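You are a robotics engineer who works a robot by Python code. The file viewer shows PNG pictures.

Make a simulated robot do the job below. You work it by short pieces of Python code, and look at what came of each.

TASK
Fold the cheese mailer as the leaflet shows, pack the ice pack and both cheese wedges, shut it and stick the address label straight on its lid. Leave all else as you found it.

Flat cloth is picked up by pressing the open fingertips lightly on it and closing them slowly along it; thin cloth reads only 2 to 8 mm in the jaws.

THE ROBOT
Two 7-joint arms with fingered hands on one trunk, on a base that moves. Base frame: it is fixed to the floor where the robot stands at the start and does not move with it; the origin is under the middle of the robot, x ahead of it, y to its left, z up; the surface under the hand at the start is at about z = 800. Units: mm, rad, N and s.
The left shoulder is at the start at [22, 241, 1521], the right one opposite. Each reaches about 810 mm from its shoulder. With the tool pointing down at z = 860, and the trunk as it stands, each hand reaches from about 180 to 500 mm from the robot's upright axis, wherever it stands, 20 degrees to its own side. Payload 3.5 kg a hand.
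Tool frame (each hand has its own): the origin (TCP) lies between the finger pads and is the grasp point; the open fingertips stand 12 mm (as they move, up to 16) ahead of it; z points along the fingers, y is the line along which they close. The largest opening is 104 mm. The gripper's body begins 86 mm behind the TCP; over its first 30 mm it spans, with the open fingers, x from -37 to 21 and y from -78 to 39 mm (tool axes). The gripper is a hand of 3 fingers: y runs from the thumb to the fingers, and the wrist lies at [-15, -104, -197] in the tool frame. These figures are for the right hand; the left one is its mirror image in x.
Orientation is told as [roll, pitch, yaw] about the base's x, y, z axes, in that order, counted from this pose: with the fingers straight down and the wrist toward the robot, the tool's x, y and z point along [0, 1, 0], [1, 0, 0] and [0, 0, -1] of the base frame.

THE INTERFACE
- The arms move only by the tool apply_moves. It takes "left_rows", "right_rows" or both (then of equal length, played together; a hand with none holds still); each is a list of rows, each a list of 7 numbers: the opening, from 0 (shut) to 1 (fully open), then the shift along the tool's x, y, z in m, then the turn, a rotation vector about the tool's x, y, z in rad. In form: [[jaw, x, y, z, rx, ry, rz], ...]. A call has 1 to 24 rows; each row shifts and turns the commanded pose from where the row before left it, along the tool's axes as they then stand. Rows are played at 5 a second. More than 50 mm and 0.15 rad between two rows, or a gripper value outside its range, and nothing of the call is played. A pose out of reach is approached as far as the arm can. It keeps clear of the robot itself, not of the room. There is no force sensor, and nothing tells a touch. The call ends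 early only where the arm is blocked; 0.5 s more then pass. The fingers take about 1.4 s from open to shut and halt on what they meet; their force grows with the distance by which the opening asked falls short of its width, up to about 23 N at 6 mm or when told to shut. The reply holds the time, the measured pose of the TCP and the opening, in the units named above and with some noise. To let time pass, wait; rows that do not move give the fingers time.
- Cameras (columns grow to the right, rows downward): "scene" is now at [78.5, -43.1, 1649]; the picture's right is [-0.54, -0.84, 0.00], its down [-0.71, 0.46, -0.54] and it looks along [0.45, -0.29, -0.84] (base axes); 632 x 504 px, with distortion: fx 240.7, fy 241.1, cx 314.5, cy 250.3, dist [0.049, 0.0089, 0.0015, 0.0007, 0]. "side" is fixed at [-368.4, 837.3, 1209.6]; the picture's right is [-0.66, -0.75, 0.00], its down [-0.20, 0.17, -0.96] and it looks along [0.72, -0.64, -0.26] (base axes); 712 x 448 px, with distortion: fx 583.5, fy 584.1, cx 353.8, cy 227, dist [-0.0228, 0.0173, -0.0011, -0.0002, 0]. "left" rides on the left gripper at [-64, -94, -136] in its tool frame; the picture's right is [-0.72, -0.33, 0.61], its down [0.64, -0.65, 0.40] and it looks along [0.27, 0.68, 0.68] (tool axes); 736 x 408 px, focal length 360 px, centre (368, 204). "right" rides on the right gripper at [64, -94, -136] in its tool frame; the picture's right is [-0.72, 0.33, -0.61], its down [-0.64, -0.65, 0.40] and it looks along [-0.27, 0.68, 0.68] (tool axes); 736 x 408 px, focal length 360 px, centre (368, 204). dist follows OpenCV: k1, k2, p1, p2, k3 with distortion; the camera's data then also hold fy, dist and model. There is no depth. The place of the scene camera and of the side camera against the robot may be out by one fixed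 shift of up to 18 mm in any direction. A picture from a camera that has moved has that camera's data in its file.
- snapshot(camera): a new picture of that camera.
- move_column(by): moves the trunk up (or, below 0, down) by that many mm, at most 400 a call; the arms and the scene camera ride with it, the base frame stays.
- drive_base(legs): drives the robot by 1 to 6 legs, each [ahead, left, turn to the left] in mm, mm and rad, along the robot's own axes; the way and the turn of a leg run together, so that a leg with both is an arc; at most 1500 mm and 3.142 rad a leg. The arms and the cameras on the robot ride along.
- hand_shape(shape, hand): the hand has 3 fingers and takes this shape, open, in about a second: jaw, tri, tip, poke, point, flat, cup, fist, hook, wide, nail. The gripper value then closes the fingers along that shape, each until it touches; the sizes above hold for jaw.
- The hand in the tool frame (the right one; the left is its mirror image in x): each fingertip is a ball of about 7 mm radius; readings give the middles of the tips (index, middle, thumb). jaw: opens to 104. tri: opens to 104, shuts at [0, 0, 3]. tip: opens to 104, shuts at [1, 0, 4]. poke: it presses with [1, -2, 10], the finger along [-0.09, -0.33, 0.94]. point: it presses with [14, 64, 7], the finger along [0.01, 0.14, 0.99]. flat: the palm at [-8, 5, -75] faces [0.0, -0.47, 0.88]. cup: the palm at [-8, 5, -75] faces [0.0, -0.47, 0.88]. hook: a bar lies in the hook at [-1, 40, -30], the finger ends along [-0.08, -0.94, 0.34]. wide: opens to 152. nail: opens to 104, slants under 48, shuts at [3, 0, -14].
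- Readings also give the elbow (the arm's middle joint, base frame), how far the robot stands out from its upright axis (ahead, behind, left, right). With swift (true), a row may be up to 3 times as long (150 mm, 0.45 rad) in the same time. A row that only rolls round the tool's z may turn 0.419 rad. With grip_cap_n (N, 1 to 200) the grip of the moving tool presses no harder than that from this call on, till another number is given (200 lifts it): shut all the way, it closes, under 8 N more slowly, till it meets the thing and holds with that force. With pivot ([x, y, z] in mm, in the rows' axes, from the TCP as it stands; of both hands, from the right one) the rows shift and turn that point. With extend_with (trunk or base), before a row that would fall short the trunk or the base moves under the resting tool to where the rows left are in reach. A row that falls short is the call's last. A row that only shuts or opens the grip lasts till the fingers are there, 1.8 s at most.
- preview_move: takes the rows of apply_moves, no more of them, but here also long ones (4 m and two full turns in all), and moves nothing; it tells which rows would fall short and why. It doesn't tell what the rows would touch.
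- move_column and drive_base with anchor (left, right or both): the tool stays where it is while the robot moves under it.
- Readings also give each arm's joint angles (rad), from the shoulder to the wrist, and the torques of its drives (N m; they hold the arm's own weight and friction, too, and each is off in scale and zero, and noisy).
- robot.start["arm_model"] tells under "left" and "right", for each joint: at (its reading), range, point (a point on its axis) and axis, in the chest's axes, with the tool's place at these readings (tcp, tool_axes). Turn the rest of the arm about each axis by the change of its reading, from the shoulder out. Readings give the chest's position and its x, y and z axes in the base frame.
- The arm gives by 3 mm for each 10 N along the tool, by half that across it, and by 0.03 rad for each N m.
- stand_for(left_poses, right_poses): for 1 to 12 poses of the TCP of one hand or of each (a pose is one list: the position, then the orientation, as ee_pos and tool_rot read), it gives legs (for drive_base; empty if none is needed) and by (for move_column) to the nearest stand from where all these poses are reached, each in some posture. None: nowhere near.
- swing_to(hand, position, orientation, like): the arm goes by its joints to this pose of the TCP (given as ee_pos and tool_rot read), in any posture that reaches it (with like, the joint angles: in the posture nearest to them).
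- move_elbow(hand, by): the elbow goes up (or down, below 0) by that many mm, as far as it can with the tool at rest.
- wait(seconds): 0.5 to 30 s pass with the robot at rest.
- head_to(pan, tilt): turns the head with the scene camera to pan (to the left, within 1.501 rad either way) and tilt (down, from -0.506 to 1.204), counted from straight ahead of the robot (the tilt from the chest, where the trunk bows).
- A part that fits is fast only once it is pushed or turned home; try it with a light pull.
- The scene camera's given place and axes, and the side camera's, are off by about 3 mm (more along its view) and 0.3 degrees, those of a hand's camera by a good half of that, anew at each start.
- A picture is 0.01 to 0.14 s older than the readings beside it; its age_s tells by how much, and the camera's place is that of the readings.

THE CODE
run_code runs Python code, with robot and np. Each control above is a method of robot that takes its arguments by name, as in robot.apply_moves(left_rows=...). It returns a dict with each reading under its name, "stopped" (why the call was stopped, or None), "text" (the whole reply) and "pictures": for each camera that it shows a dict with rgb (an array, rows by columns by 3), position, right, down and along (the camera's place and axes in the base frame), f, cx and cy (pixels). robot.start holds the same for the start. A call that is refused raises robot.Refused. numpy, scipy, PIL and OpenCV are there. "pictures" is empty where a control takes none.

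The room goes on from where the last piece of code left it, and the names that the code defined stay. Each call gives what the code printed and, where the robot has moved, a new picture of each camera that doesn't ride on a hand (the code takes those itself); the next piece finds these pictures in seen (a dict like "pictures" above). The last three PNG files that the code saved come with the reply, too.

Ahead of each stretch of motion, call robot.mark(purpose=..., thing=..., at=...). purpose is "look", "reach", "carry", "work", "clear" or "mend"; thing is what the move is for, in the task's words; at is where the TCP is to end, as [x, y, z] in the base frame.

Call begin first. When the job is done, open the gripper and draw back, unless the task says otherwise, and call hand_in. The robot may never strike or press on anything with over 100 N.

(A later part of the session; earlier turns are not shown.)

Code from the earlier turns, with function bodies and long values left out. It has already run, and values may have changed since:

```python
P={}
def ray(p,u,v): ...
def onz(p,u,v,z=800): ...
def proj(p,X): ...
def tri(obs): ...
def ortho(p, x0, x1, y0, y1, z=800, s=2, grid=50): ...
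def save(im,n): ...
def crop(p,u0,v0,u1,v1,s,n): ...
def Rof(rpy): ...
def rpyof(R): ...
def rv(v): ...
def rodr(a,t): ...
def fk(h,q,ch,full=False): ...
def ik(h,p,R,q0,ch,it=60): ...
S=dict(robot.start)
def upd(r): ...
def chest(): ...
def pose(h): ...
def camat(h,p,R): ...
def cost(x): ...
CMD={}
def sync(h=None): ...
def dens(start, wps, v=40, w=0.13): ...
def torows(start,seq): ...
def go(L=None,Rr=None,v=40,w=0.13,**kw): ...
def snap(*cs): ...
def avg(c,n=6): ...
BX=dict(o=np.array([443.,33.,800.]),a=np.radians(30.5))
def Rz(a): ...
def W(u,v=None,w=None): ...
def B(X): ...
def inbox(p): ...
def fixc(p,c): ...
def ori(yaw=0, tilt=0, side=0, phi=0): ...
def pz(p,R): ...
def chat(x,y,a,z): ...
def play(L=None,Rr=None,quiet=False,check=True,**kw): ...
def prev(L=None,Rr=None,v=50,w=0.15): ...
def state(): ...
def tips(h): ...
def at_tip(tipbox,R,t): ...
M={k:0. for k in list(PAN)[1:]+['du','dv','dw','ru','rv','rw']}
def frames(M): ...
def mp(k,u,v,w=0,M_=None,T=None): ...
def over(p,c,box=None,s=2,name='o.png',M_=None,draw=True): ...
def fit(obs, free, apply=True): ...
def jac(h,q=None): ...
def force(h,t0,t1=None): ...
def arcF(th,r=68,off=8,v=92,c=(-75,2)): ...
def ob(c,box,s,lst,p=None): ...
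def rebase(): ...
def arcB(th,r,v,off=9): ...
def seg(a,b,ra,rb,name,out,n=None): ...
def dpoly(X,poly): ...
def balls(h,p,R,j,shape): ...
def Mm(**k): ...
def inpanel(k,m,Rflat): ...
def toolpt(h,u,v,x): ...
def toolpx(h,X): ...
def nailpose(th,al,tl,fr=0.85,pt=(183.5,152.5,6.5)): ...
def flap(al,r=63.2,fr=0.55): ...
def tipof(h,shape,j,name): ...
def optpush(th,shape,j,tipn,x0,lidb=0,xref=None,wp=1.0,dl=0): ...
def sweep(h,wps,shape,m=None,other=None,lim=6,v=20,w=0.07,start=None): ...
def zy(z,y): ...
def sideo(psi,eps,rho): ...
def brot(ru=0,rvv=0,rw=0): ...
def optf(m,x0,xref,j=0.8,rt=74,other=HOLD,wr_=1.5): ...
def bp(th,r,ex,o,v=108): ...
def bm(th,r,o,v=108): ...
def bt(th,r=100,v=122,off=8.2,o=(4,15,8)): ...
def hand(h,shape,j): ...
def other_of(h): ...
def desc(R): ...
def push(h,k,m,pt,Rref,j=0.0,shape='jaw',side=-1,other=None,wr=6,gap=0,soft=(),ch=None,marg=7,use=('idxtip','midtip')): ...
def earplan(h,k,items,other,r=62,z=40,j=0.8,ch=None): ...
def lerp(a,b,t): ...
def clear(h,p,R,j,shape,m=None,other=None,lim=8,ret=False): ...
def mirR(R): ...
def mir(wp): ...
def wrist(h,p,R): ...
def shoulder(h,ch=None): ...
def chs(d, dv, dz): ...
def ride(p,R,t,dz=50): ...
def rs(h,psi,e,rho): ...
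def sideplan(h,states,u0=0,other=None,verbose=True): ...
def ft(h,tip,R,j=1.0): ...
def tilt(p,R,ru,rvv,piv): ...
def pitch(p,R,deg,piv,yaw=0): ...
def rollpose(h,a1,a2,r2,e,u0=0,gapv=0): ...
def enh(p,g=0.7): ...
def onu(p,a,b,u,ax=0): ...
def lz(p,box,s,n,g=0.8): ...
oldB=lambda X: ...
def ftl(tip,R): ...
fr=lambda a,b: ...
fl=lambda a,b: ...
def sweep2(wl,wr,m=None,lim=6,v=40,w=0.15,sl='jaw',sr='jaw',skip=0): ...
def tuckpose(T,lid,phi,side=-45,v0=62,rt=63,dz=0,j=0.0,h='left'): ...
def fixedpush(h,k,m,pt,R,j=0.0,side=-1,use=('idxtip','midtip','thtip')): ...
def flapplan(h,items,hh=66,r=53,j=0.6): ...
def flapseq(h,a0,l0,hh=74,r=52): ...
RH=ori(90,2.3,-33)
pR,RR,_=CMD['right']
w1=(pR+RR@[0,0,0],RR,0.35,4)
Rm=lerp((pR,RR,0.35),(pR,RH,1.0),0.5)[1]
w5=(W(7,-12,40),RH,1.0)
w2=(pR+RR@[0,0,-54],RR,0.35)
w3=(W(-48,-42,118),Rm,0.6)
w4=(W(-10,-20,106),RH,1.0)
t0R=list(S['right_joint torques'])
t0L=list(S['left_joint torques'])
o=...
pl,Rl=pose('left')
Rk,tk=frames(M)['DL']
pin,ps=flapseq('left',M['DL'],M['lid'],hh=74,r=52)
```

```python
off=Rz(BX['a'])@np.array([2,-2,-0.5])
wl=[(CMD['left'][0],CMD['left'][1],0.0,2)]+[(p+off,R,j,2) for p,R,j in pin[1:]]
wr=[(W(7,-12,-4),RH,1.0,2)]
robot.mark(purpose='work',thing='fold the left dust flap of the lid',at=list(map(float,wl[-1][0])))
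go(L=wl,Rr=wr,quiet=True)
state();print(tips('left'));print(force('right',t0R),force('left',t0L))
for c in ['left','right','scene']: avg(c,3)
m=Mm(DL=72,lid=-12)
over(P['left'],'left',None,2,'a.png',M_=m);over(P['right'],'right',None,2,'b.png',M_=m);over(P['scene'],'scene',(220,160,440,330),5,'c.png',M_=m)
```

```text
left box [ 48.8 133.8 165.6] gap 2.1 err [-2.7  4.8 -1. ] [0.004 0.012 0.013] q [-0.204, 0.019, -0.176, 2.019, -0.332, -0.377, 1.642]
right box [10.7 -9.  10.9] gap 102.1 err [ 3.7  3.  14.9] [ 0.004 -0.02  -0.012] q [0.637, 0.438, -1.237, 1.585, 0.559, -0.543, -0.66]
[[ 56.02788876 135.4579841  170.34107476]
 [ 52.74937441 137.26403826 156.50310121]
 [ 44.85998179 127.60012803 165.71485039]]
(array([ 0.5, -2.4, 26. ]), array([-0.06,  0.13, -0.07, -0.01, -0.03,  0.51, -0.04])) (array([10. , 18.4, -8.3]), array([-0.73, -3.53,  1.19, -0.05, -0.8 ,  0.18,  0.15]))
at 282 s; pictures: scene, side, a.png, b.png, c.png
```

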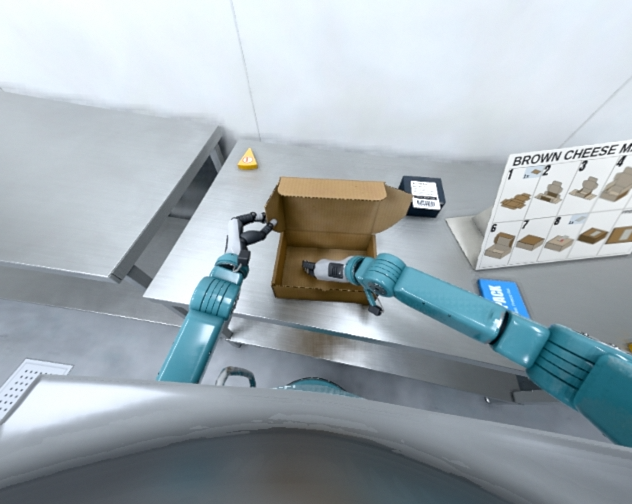

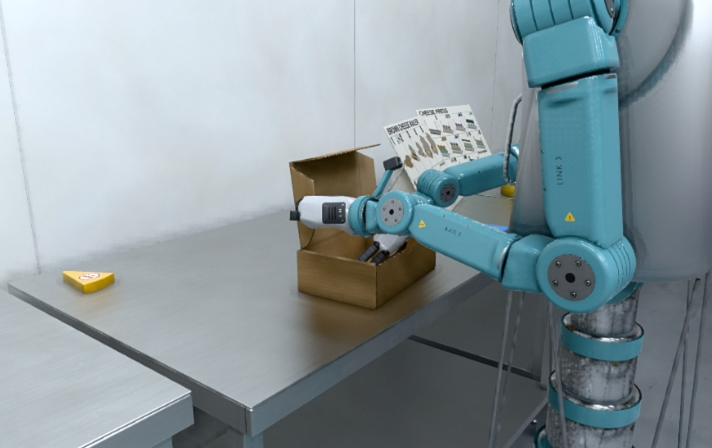

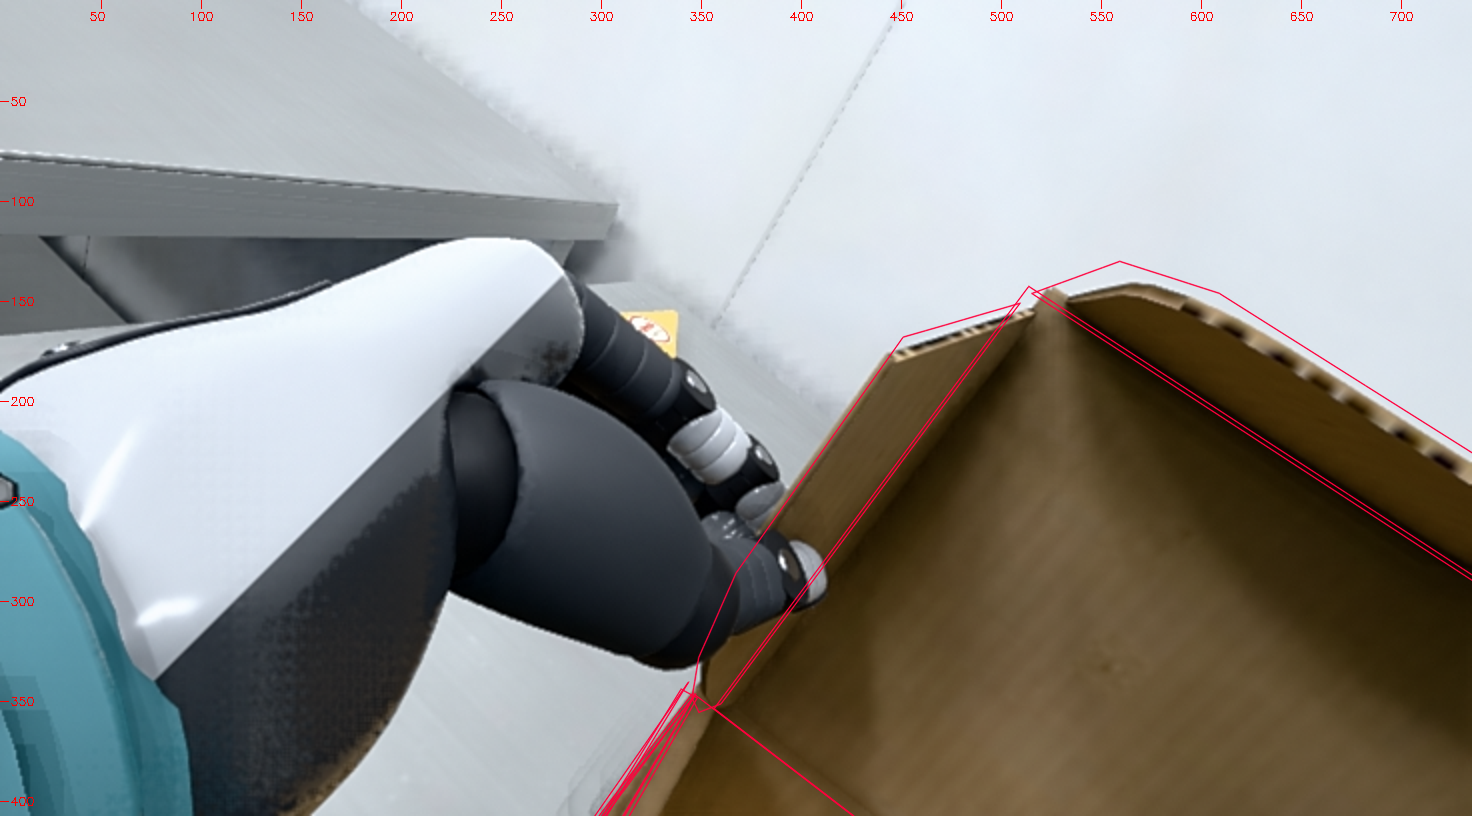

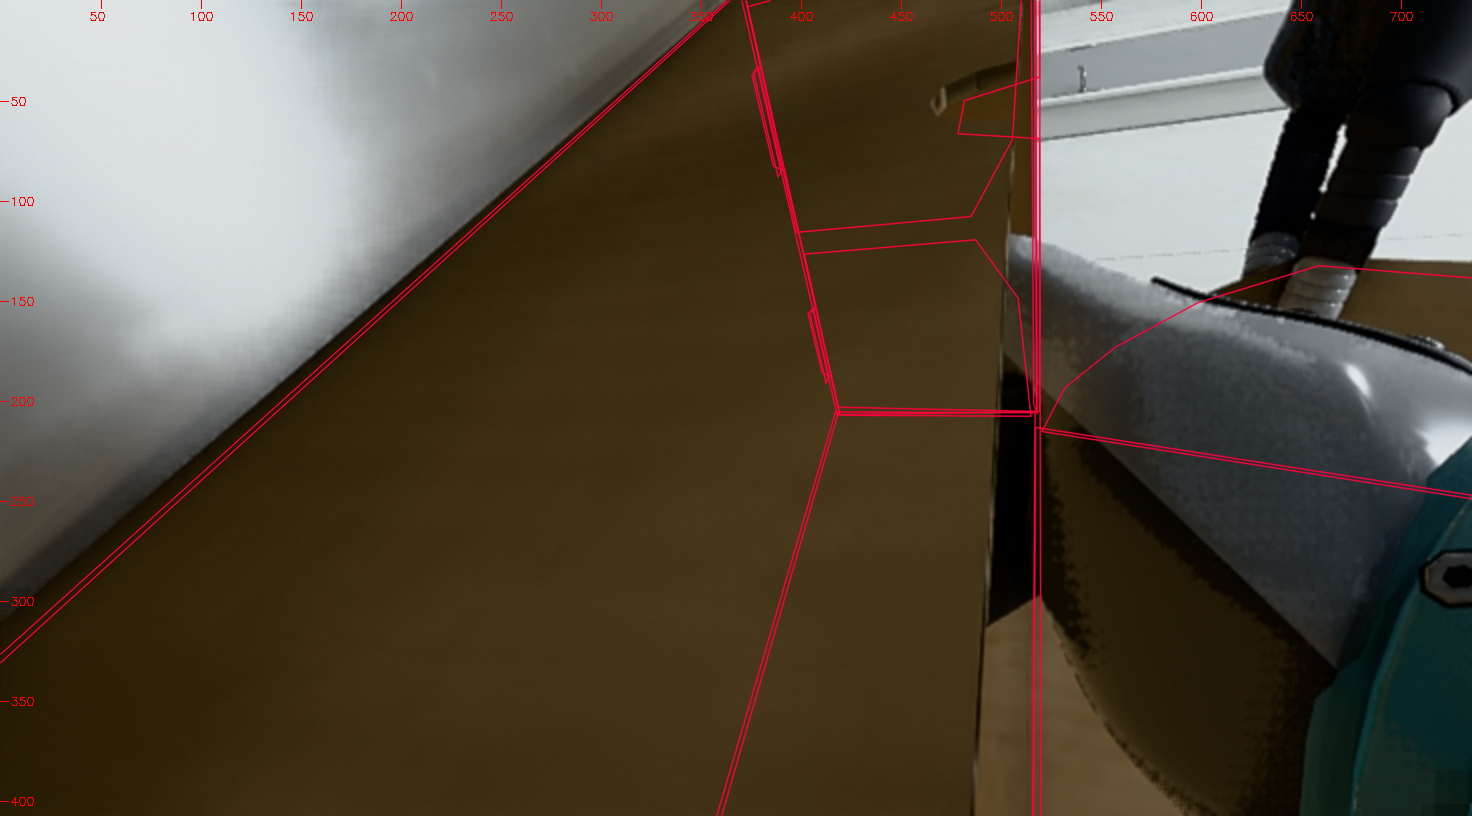

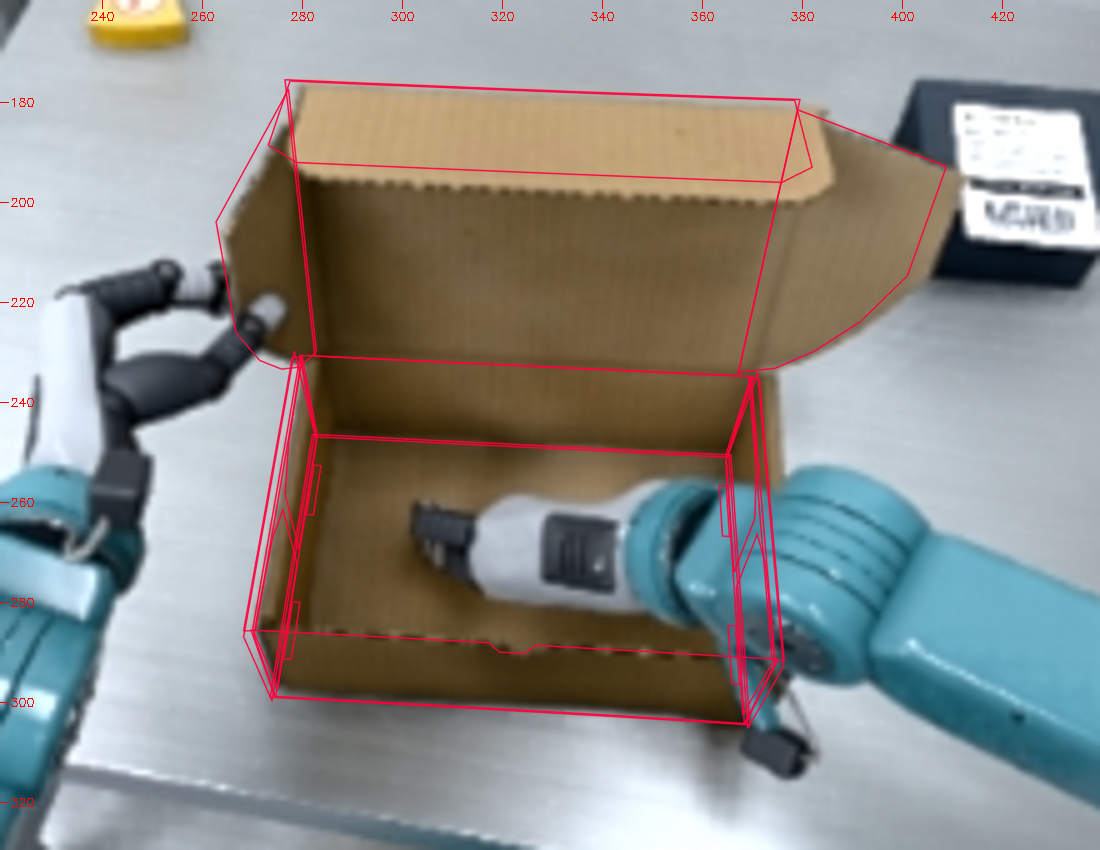

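```python
o=ob('left',(0,0),2,[('DL',297,189,897,360),('lid',328,116,1052,298),('DL',323,116,1031,317),('lid',164.5,116,722,703)])
M0=dict(M)
fit(o,['lid','DL','dv','du','dw'],apply=False)
M.update(rw=-1.2)
fit(o,['lid','DL','dv','du'],apply=True)
pl,Rl=pose('left');Rk,tk=frames(M)['DL'];print((B(pl+Rl@[0,0,3])-tk)@Rk, (tips('left')-tk)@Rk)
over(P['left'],'left',None,2,'a.png');over(P['right'],'right',None,2,'b.png');over(P['scene'],'scene',(220,160,440,330),5,'c.png')
pin,ps=flapseq('left',72,-12,hh=74,r=52)
```

```text
{'lid': -8.9, 'DL': 69.7, 'dv': -4.7, 'du': 8.5, 'dw': -0.5} [[-0.1, 0.2], [-5.7, -0.0], [0.4, -1.2], [4.0, 0.9]]
{'lid': -8.1, 'DL': 71.3, 'dv': -1.8, 'du': 0.9} [[-0.0, 0.0], [-2.4, -3.1], [3.4, -3.9], [1.8, 2.7]]
[239.57265778 167.79458231  -2.12146063] [[245.8407192  165.02103273  -6.97108214]
 [231.67006697 166.80490065  -8.20007796]
 [239.68290903 172.10226648   3.97457921]]
72 [ 53. 131. 167.] [-0.1  0.2 -0.2  2.  -0.2 -0.4  1.7] 0 {'idxtip-DL': -4, 'thtip-DL': -2, 'th-DL': 0, 'midtip-DL': 1}
78 [ 42. 123. 169.] [-0.2  0.  -0.2  2.  -0.3 -0.3  1.7] 0 {'idxtip-DL': -1, 'midtip-DL': 2}
88 [ 32. 109. 169.] [-0.2  0.1 -0.2  2.  -0.2 -0.3  1.7] 0 {'idxtip-DL': -2, 'midtip-DL': 2}
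106 [ 28.  92. 170.] [-0.2  0.2 -0.3  2.  -0.2 -0.3  1.7] 0 {'idxtip-DL': -2, 'midtip-DL': 1}
123 [ 33.  78. 170.] [-0.1  0.3 -0.4  2.  -0.1 -0.3  1.7] 0 {'idxtip-DL': -2, 'midtip-DL': 0}
at 282 s; pictures: a.png, b.png, c.png
```

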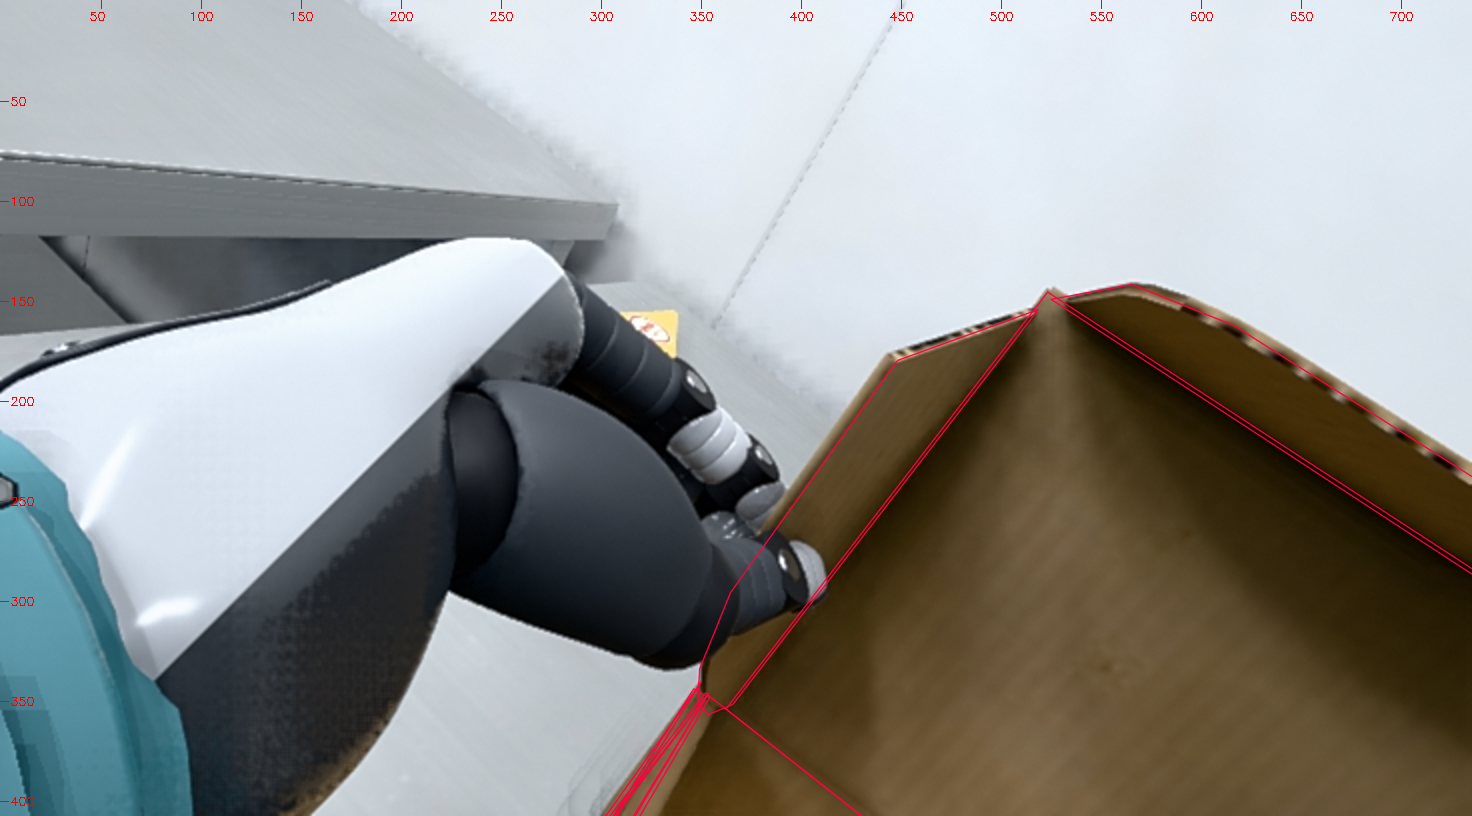

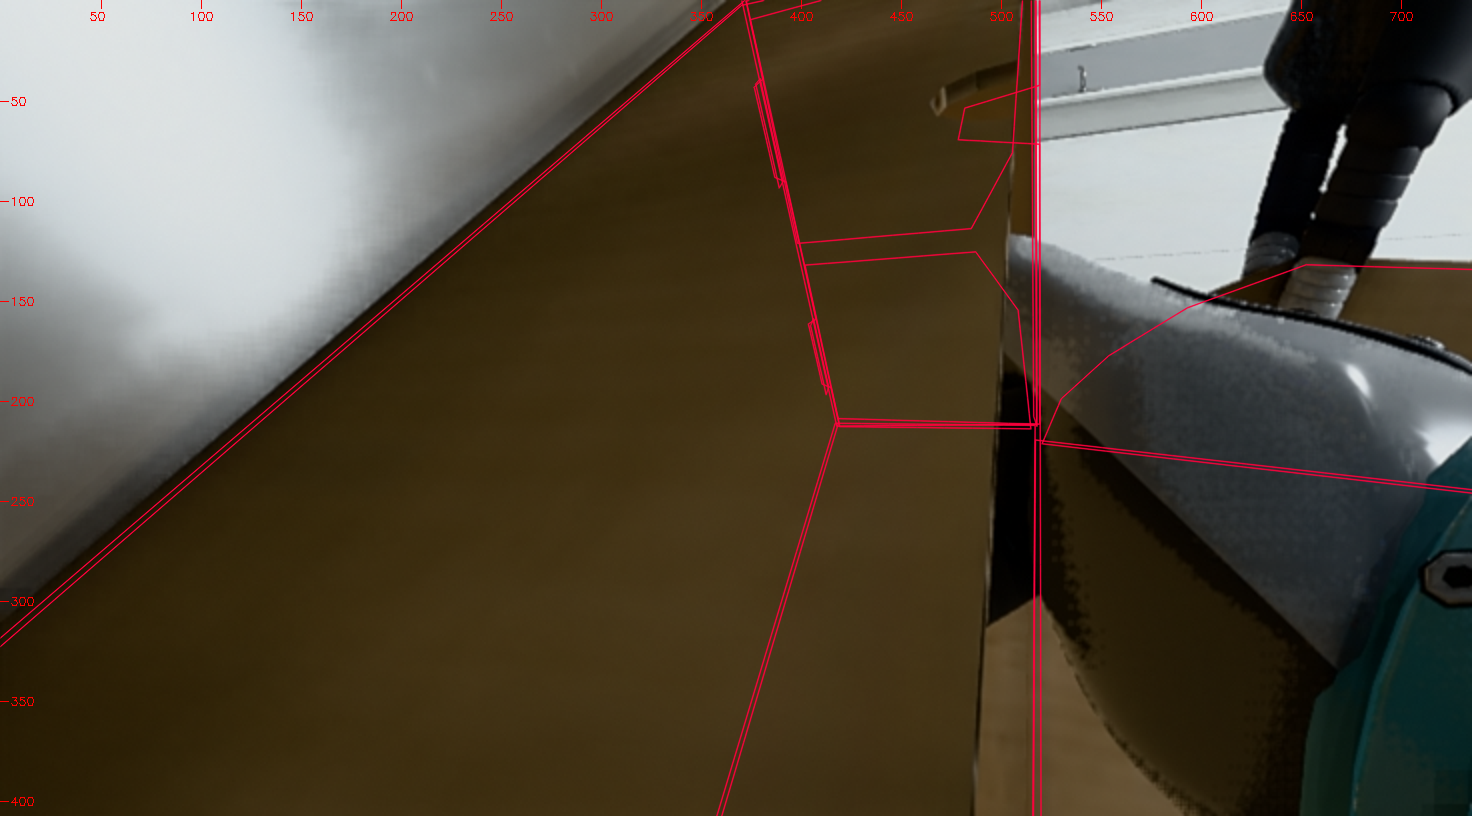

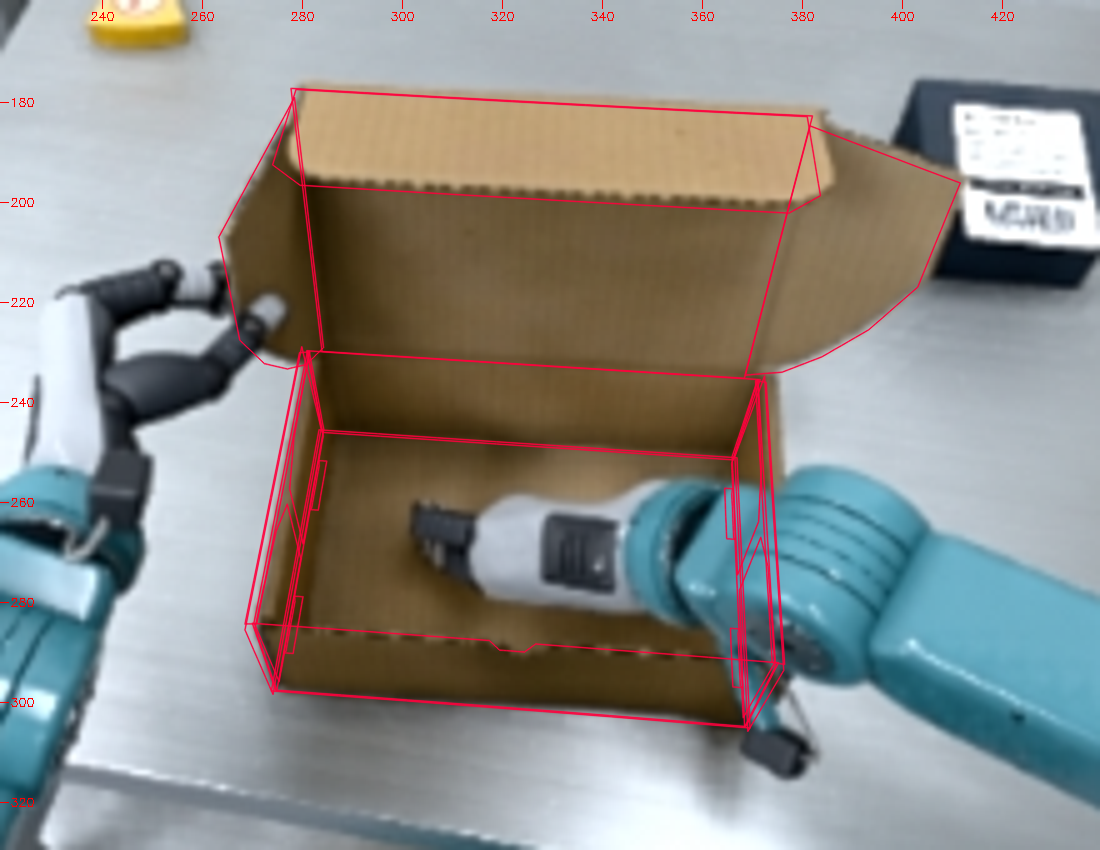

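```python
off=Rz(BX['a'])@np.array([1.5,-2.5,0])
wl=[(p+off,R,j,2) for p,R,j in ps[:3]]
robot.mark(purpose='work',thing='fold the left dust flap of the lid',at=list(map(float,ps[-1][0]+off)))
go(L=wl,quiet=True)
state();print(tips('left'))
for c in ['left','right','scene']: avg(c,1)
m=Mm(DL=106,lid=-13)
over(P['left'],'left',None,2,'a.png',M_=m);over(P['right'],'right',None,2,'b.png',M_=m);over(P['scene'],'scene',(220,160,440,330),5,'c.png',M_=m)
```

```text
left box [ 25.4  90.5 173.2] gap 45.9 err [-3.6  0.6  3.3] [ 0.001 -0.002 -0.001] q [-0.176, 0.211, -0.311, 2.04, -0.148, -0.349, 1.663]
right box [ 10.5 -10.9  11.8] gap 101.4 err [ 3.5  1.1 15.8] [ 0.002 -0.02  -0.012] q [0.637, 0.436, -1.237, 1.587, 0.557, -0.546, -0.66]
[[ 60.02897078 107.50217598 180.06921055]
 [ 49.70340652 105.71402631 163.23961628]
 [  3.17188902  72.65582784 171.84155752]]
at 284 s; pictures: scene, side, a.png, b.png, c.png
```

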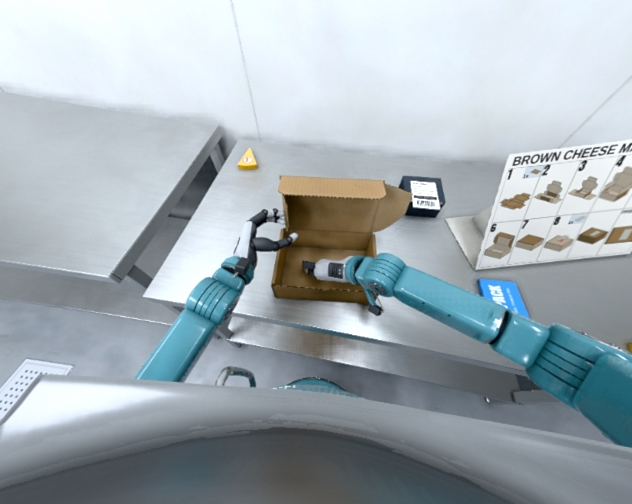

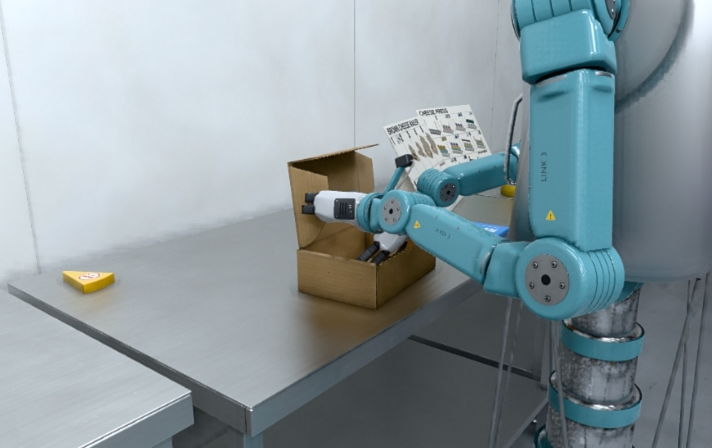

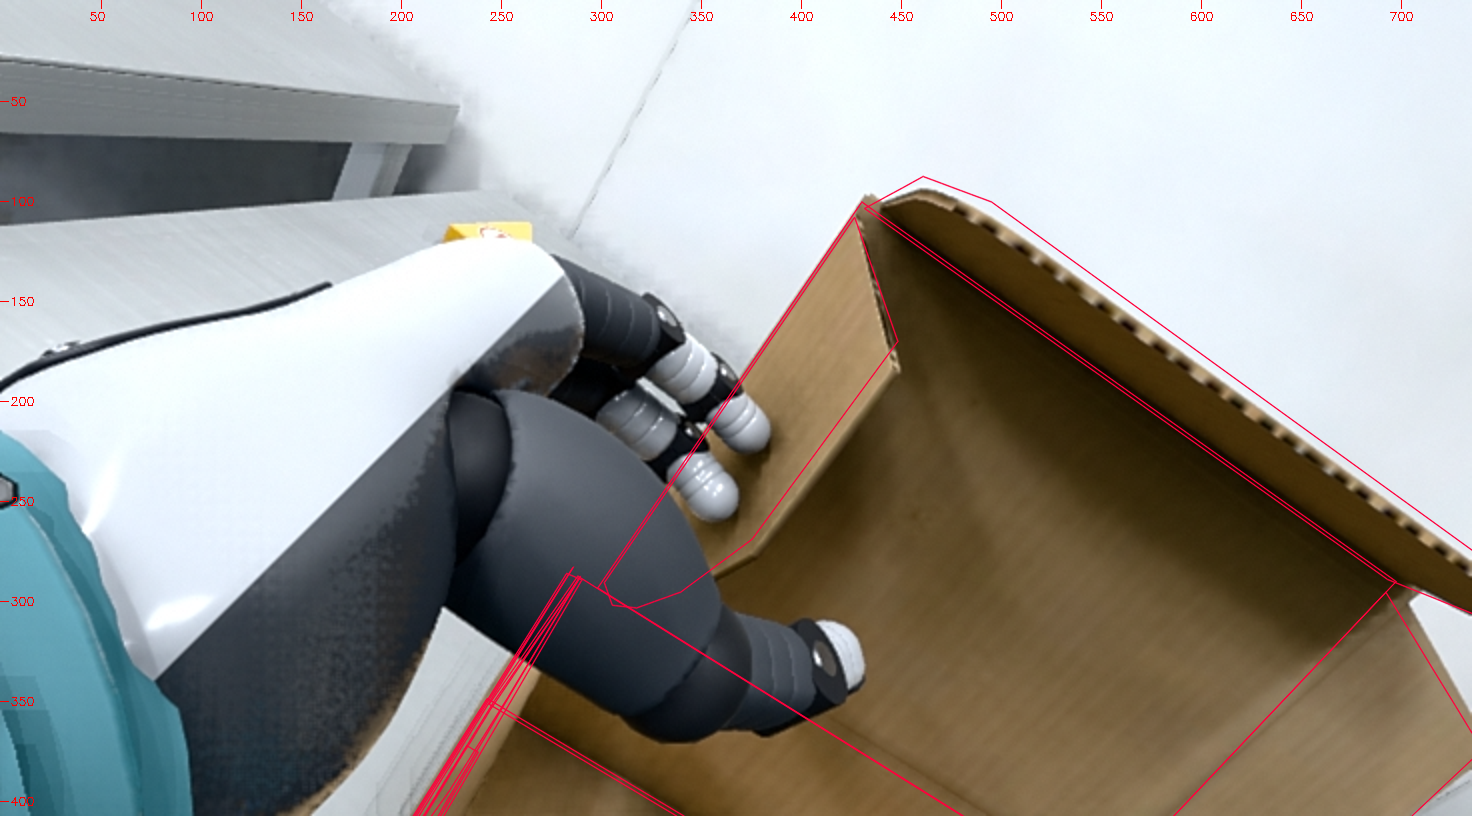

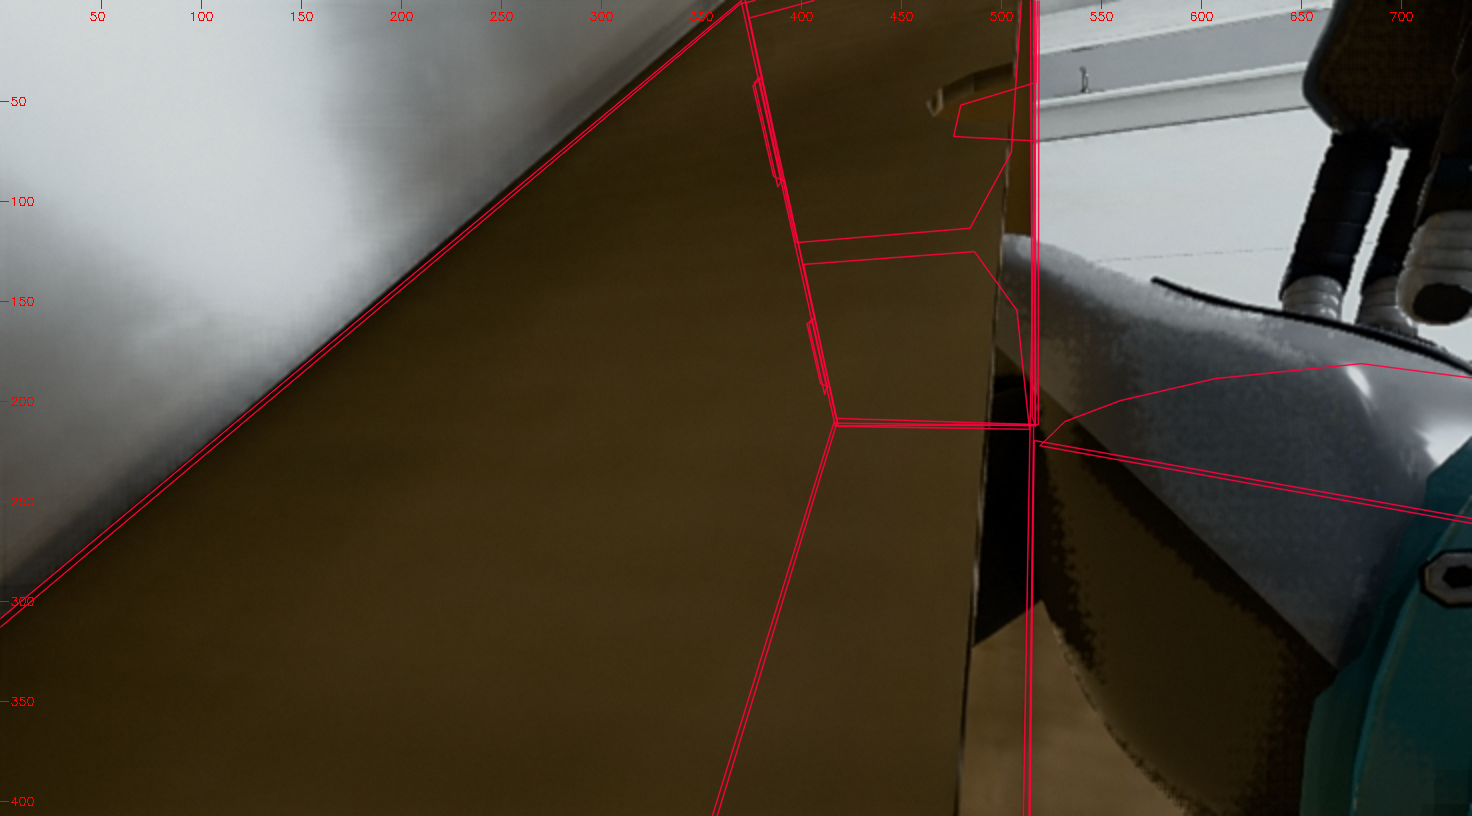

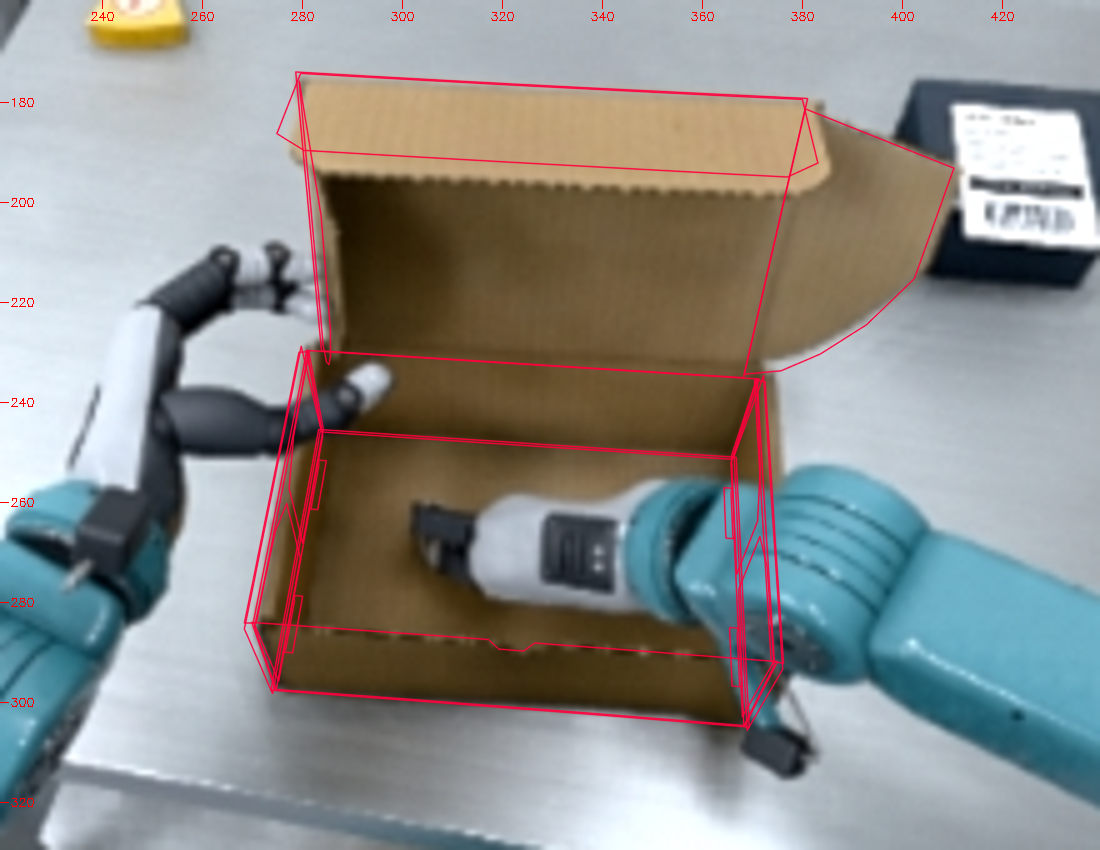

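```python
p,R,j=ps[3];pe=p+off+Rz(BX['a'])@[0.5,-1,0]
go(L=[(pe,R,j,2),(pe,R,j,3)],quiet=True)
snap('left');Pk=P['left'];state()
bk=[(ps[2][0]+off,ps[2][1],0.42,1),(ps[1][0]+off+Rz(BX['a'])@[-3,4,0],ps[1][1],0.5,1),(ps[1][0]+off+Rz(BX['a'])@[-12,24,4],ps[1][1],0.55,1)]
robot.mark(purpose='clear',thing='left dust flap',at=list(map(float,bk[-1][0])))
go(L=bk,quiet=True)
state();print(tips('left'))
for c in ['left','right','scene']: avg(c,2)
over(Pk,'left',None,2,'a.png',M_=Mm(DL=126,lid=-14));over(P['left'],'left',None,2,'b.png',M_=Mm(DL=90,lid=0));over(P['scene'],'scene',(220,160,440,330),5,'c.png',M_=Mm(DL=90,lid=0))
```

```text
left box [ 30.5  75.1 172.2] gap 43.3 err [-4.7  0.3  2.3] [ 0.    -0.003 -0.002] q [-0.108, 0.264, -0.365, 1.998, -0.091, -0.34, 1.663]
right box [ 10.  -10.6  12.3] gap 101.3 err [ 3.   1.4 16.3] [ 0.005 -0.022 -0.004] q [0.644, 0.442, -1.244, 1.587, 0.571, -0.538, -0.668]
left box [ 19.3 132.3 175. ] gap 56.6 err [-2.3  1.7  1.8] [-0.002 -0.001 -0.004] q [-0.265, 0.178, -0.206, 2.094, -0.164, -0.339, 1.66]
right box [10.4 -9.9 12.8] gap 100.4 err [ 3.4  2.1 16.8] [ 0.008 -0.02   0.   ] q [0.646, 0.442, -1.248, 1.585, 0.579, -0.531, -0.674]
[[ 49.86630563 150.43228135 181.12140079]
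 [ 46.95846829 153.74120263 164.58097994]
 [ -6.05517851 107.15257638 173.493508  ]]
at 288 s; pictures: scene, side, a.png, b.png, c.png
```

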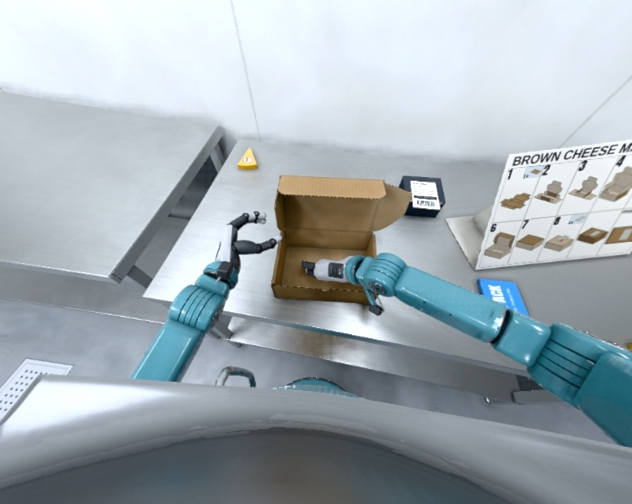

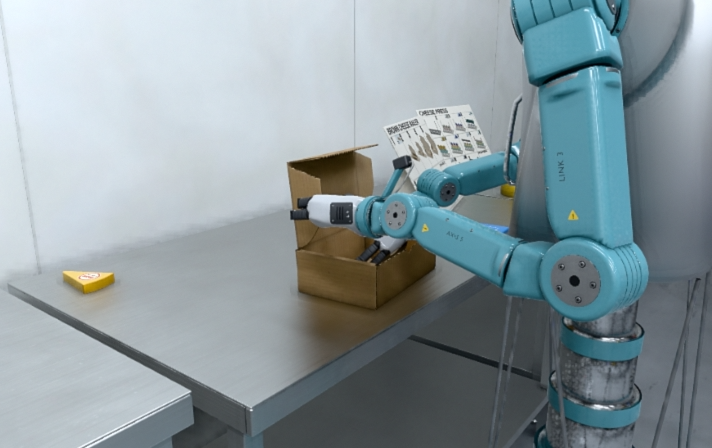

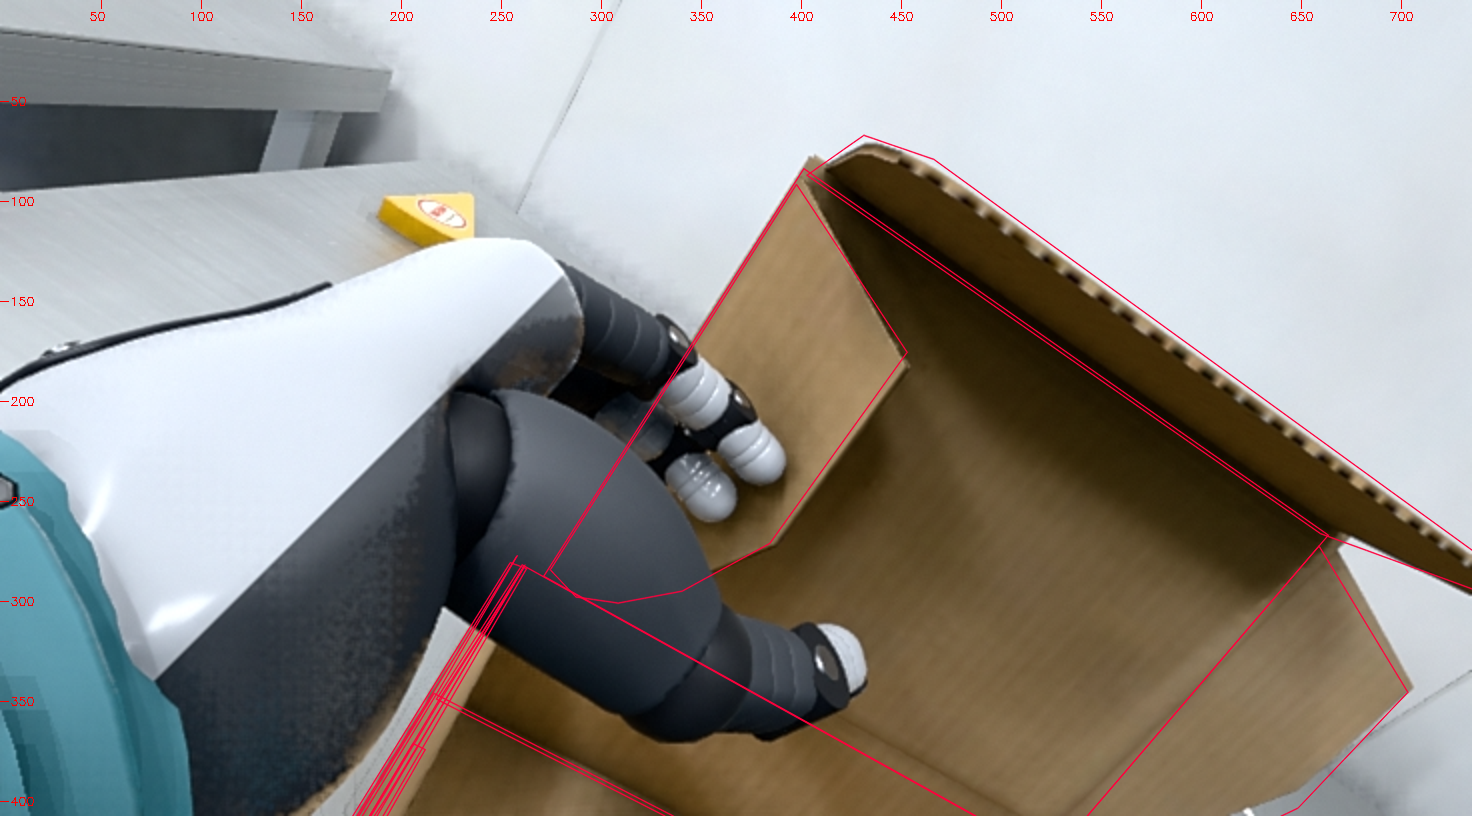

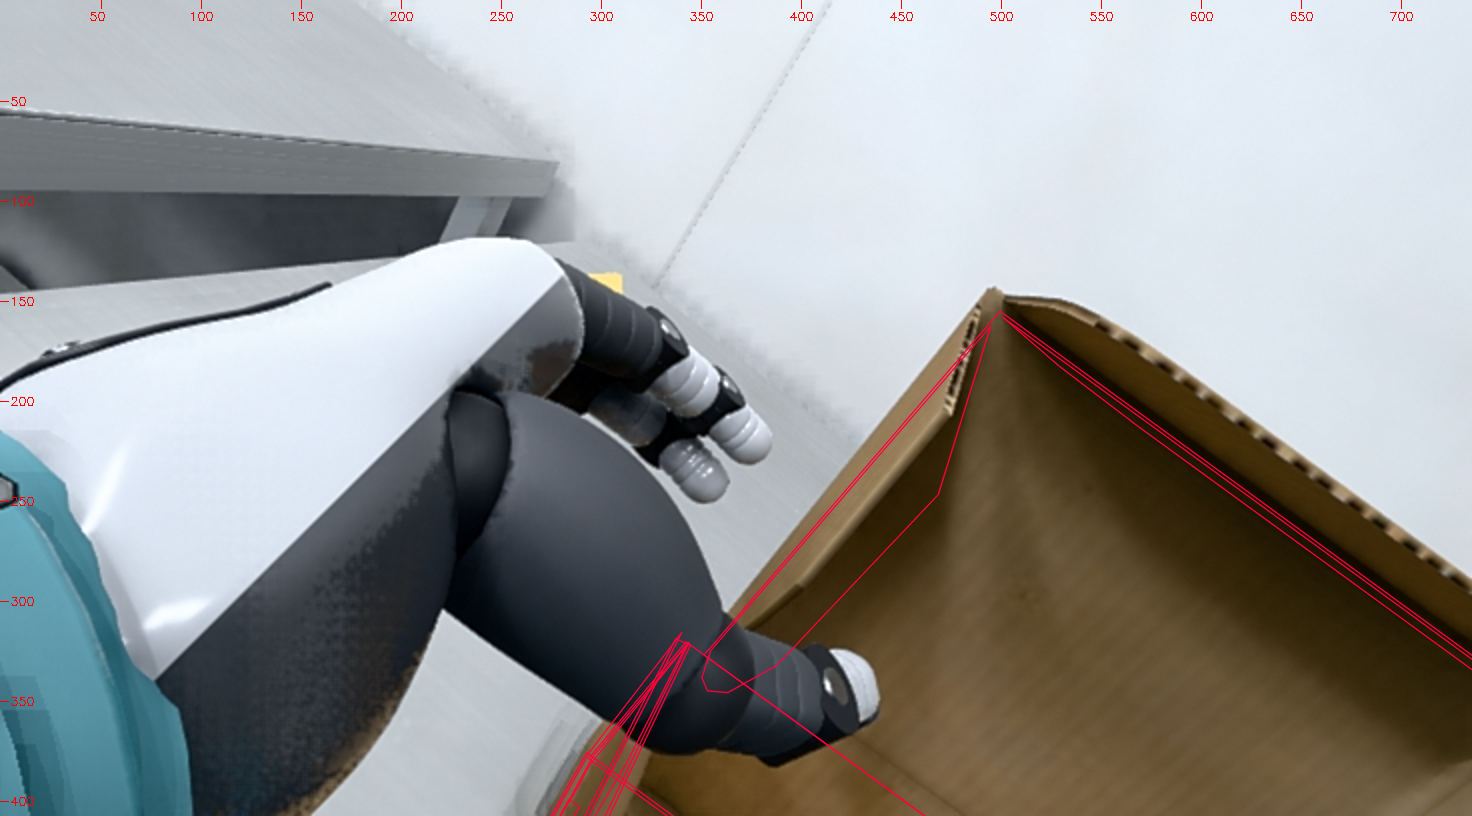

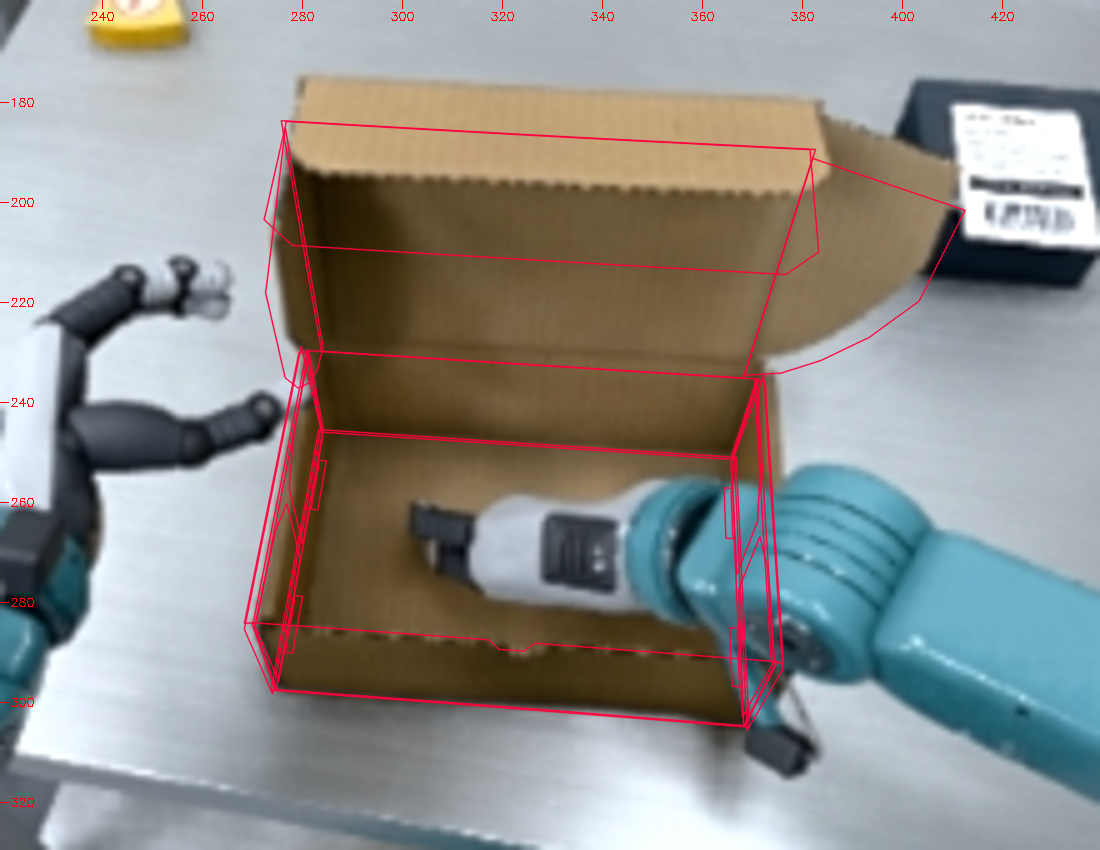

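```python
o=ob('left',(0,0),2,[('DL',297,189,952,412),('lid',328,116,996,293),('DL',323,116,980,311),('DL',235,188,803,587)])
fit(o,['lid','DL','dv','du'],apply=False)
fit(o,['lid','DL'],apply=False)
fit(o,['lid','DL','dv'],apply=True)
o=ob('left',(0,0),2,[('DL',297,189,908,368),('lid',328,116,812,160),('DL',235,188,778,545),('DR',297,-189,1412,688),('DR',323,-116,1338,549)],Pk)
fit(o,['lid','DL','dv','du','rw'],apply=False)
over(P['left'],'left',(250,100,736,408),3,'b.png');over(P['scene'],'scene',(220,160,440,330),5,'c.png')
avg('side',4);over(P['side'],'side',(260,130,460,320),5,'a.png')
```

```text
{'lid': -7.6, 'DL': 87.3, 'dv': -3.4, 'du': 13.7} [[-0.5, -0.0], [-3.0, 1.5], [1.0, -0.6], [0.5, 0.1]]
{'lid': -10.3, 'DL': 87.3} [[0.8, -1.2], [-5.3, 3.2], [-1.3, 1.2], [-1.3, 4.7]]
{'lid': -10.4, 'DL': 86.6, 'dv': -2.6} [[0.8, -1.6], [-4.3, 3.9], [-0.3, 2.0], [-1.1, 4.3]]
{'lid': -7.6, 'DL': 130.0, 'dv': -2.7, 'du': 15.9, 'rw': -1.3} [[1.0, 1.0], [-0.1, 0.6], [-1.9, -0.4], [1.6, 0.3], [-2.6, -2.0]]
at 288 s; pictures: b.png, c.png, a.png
```

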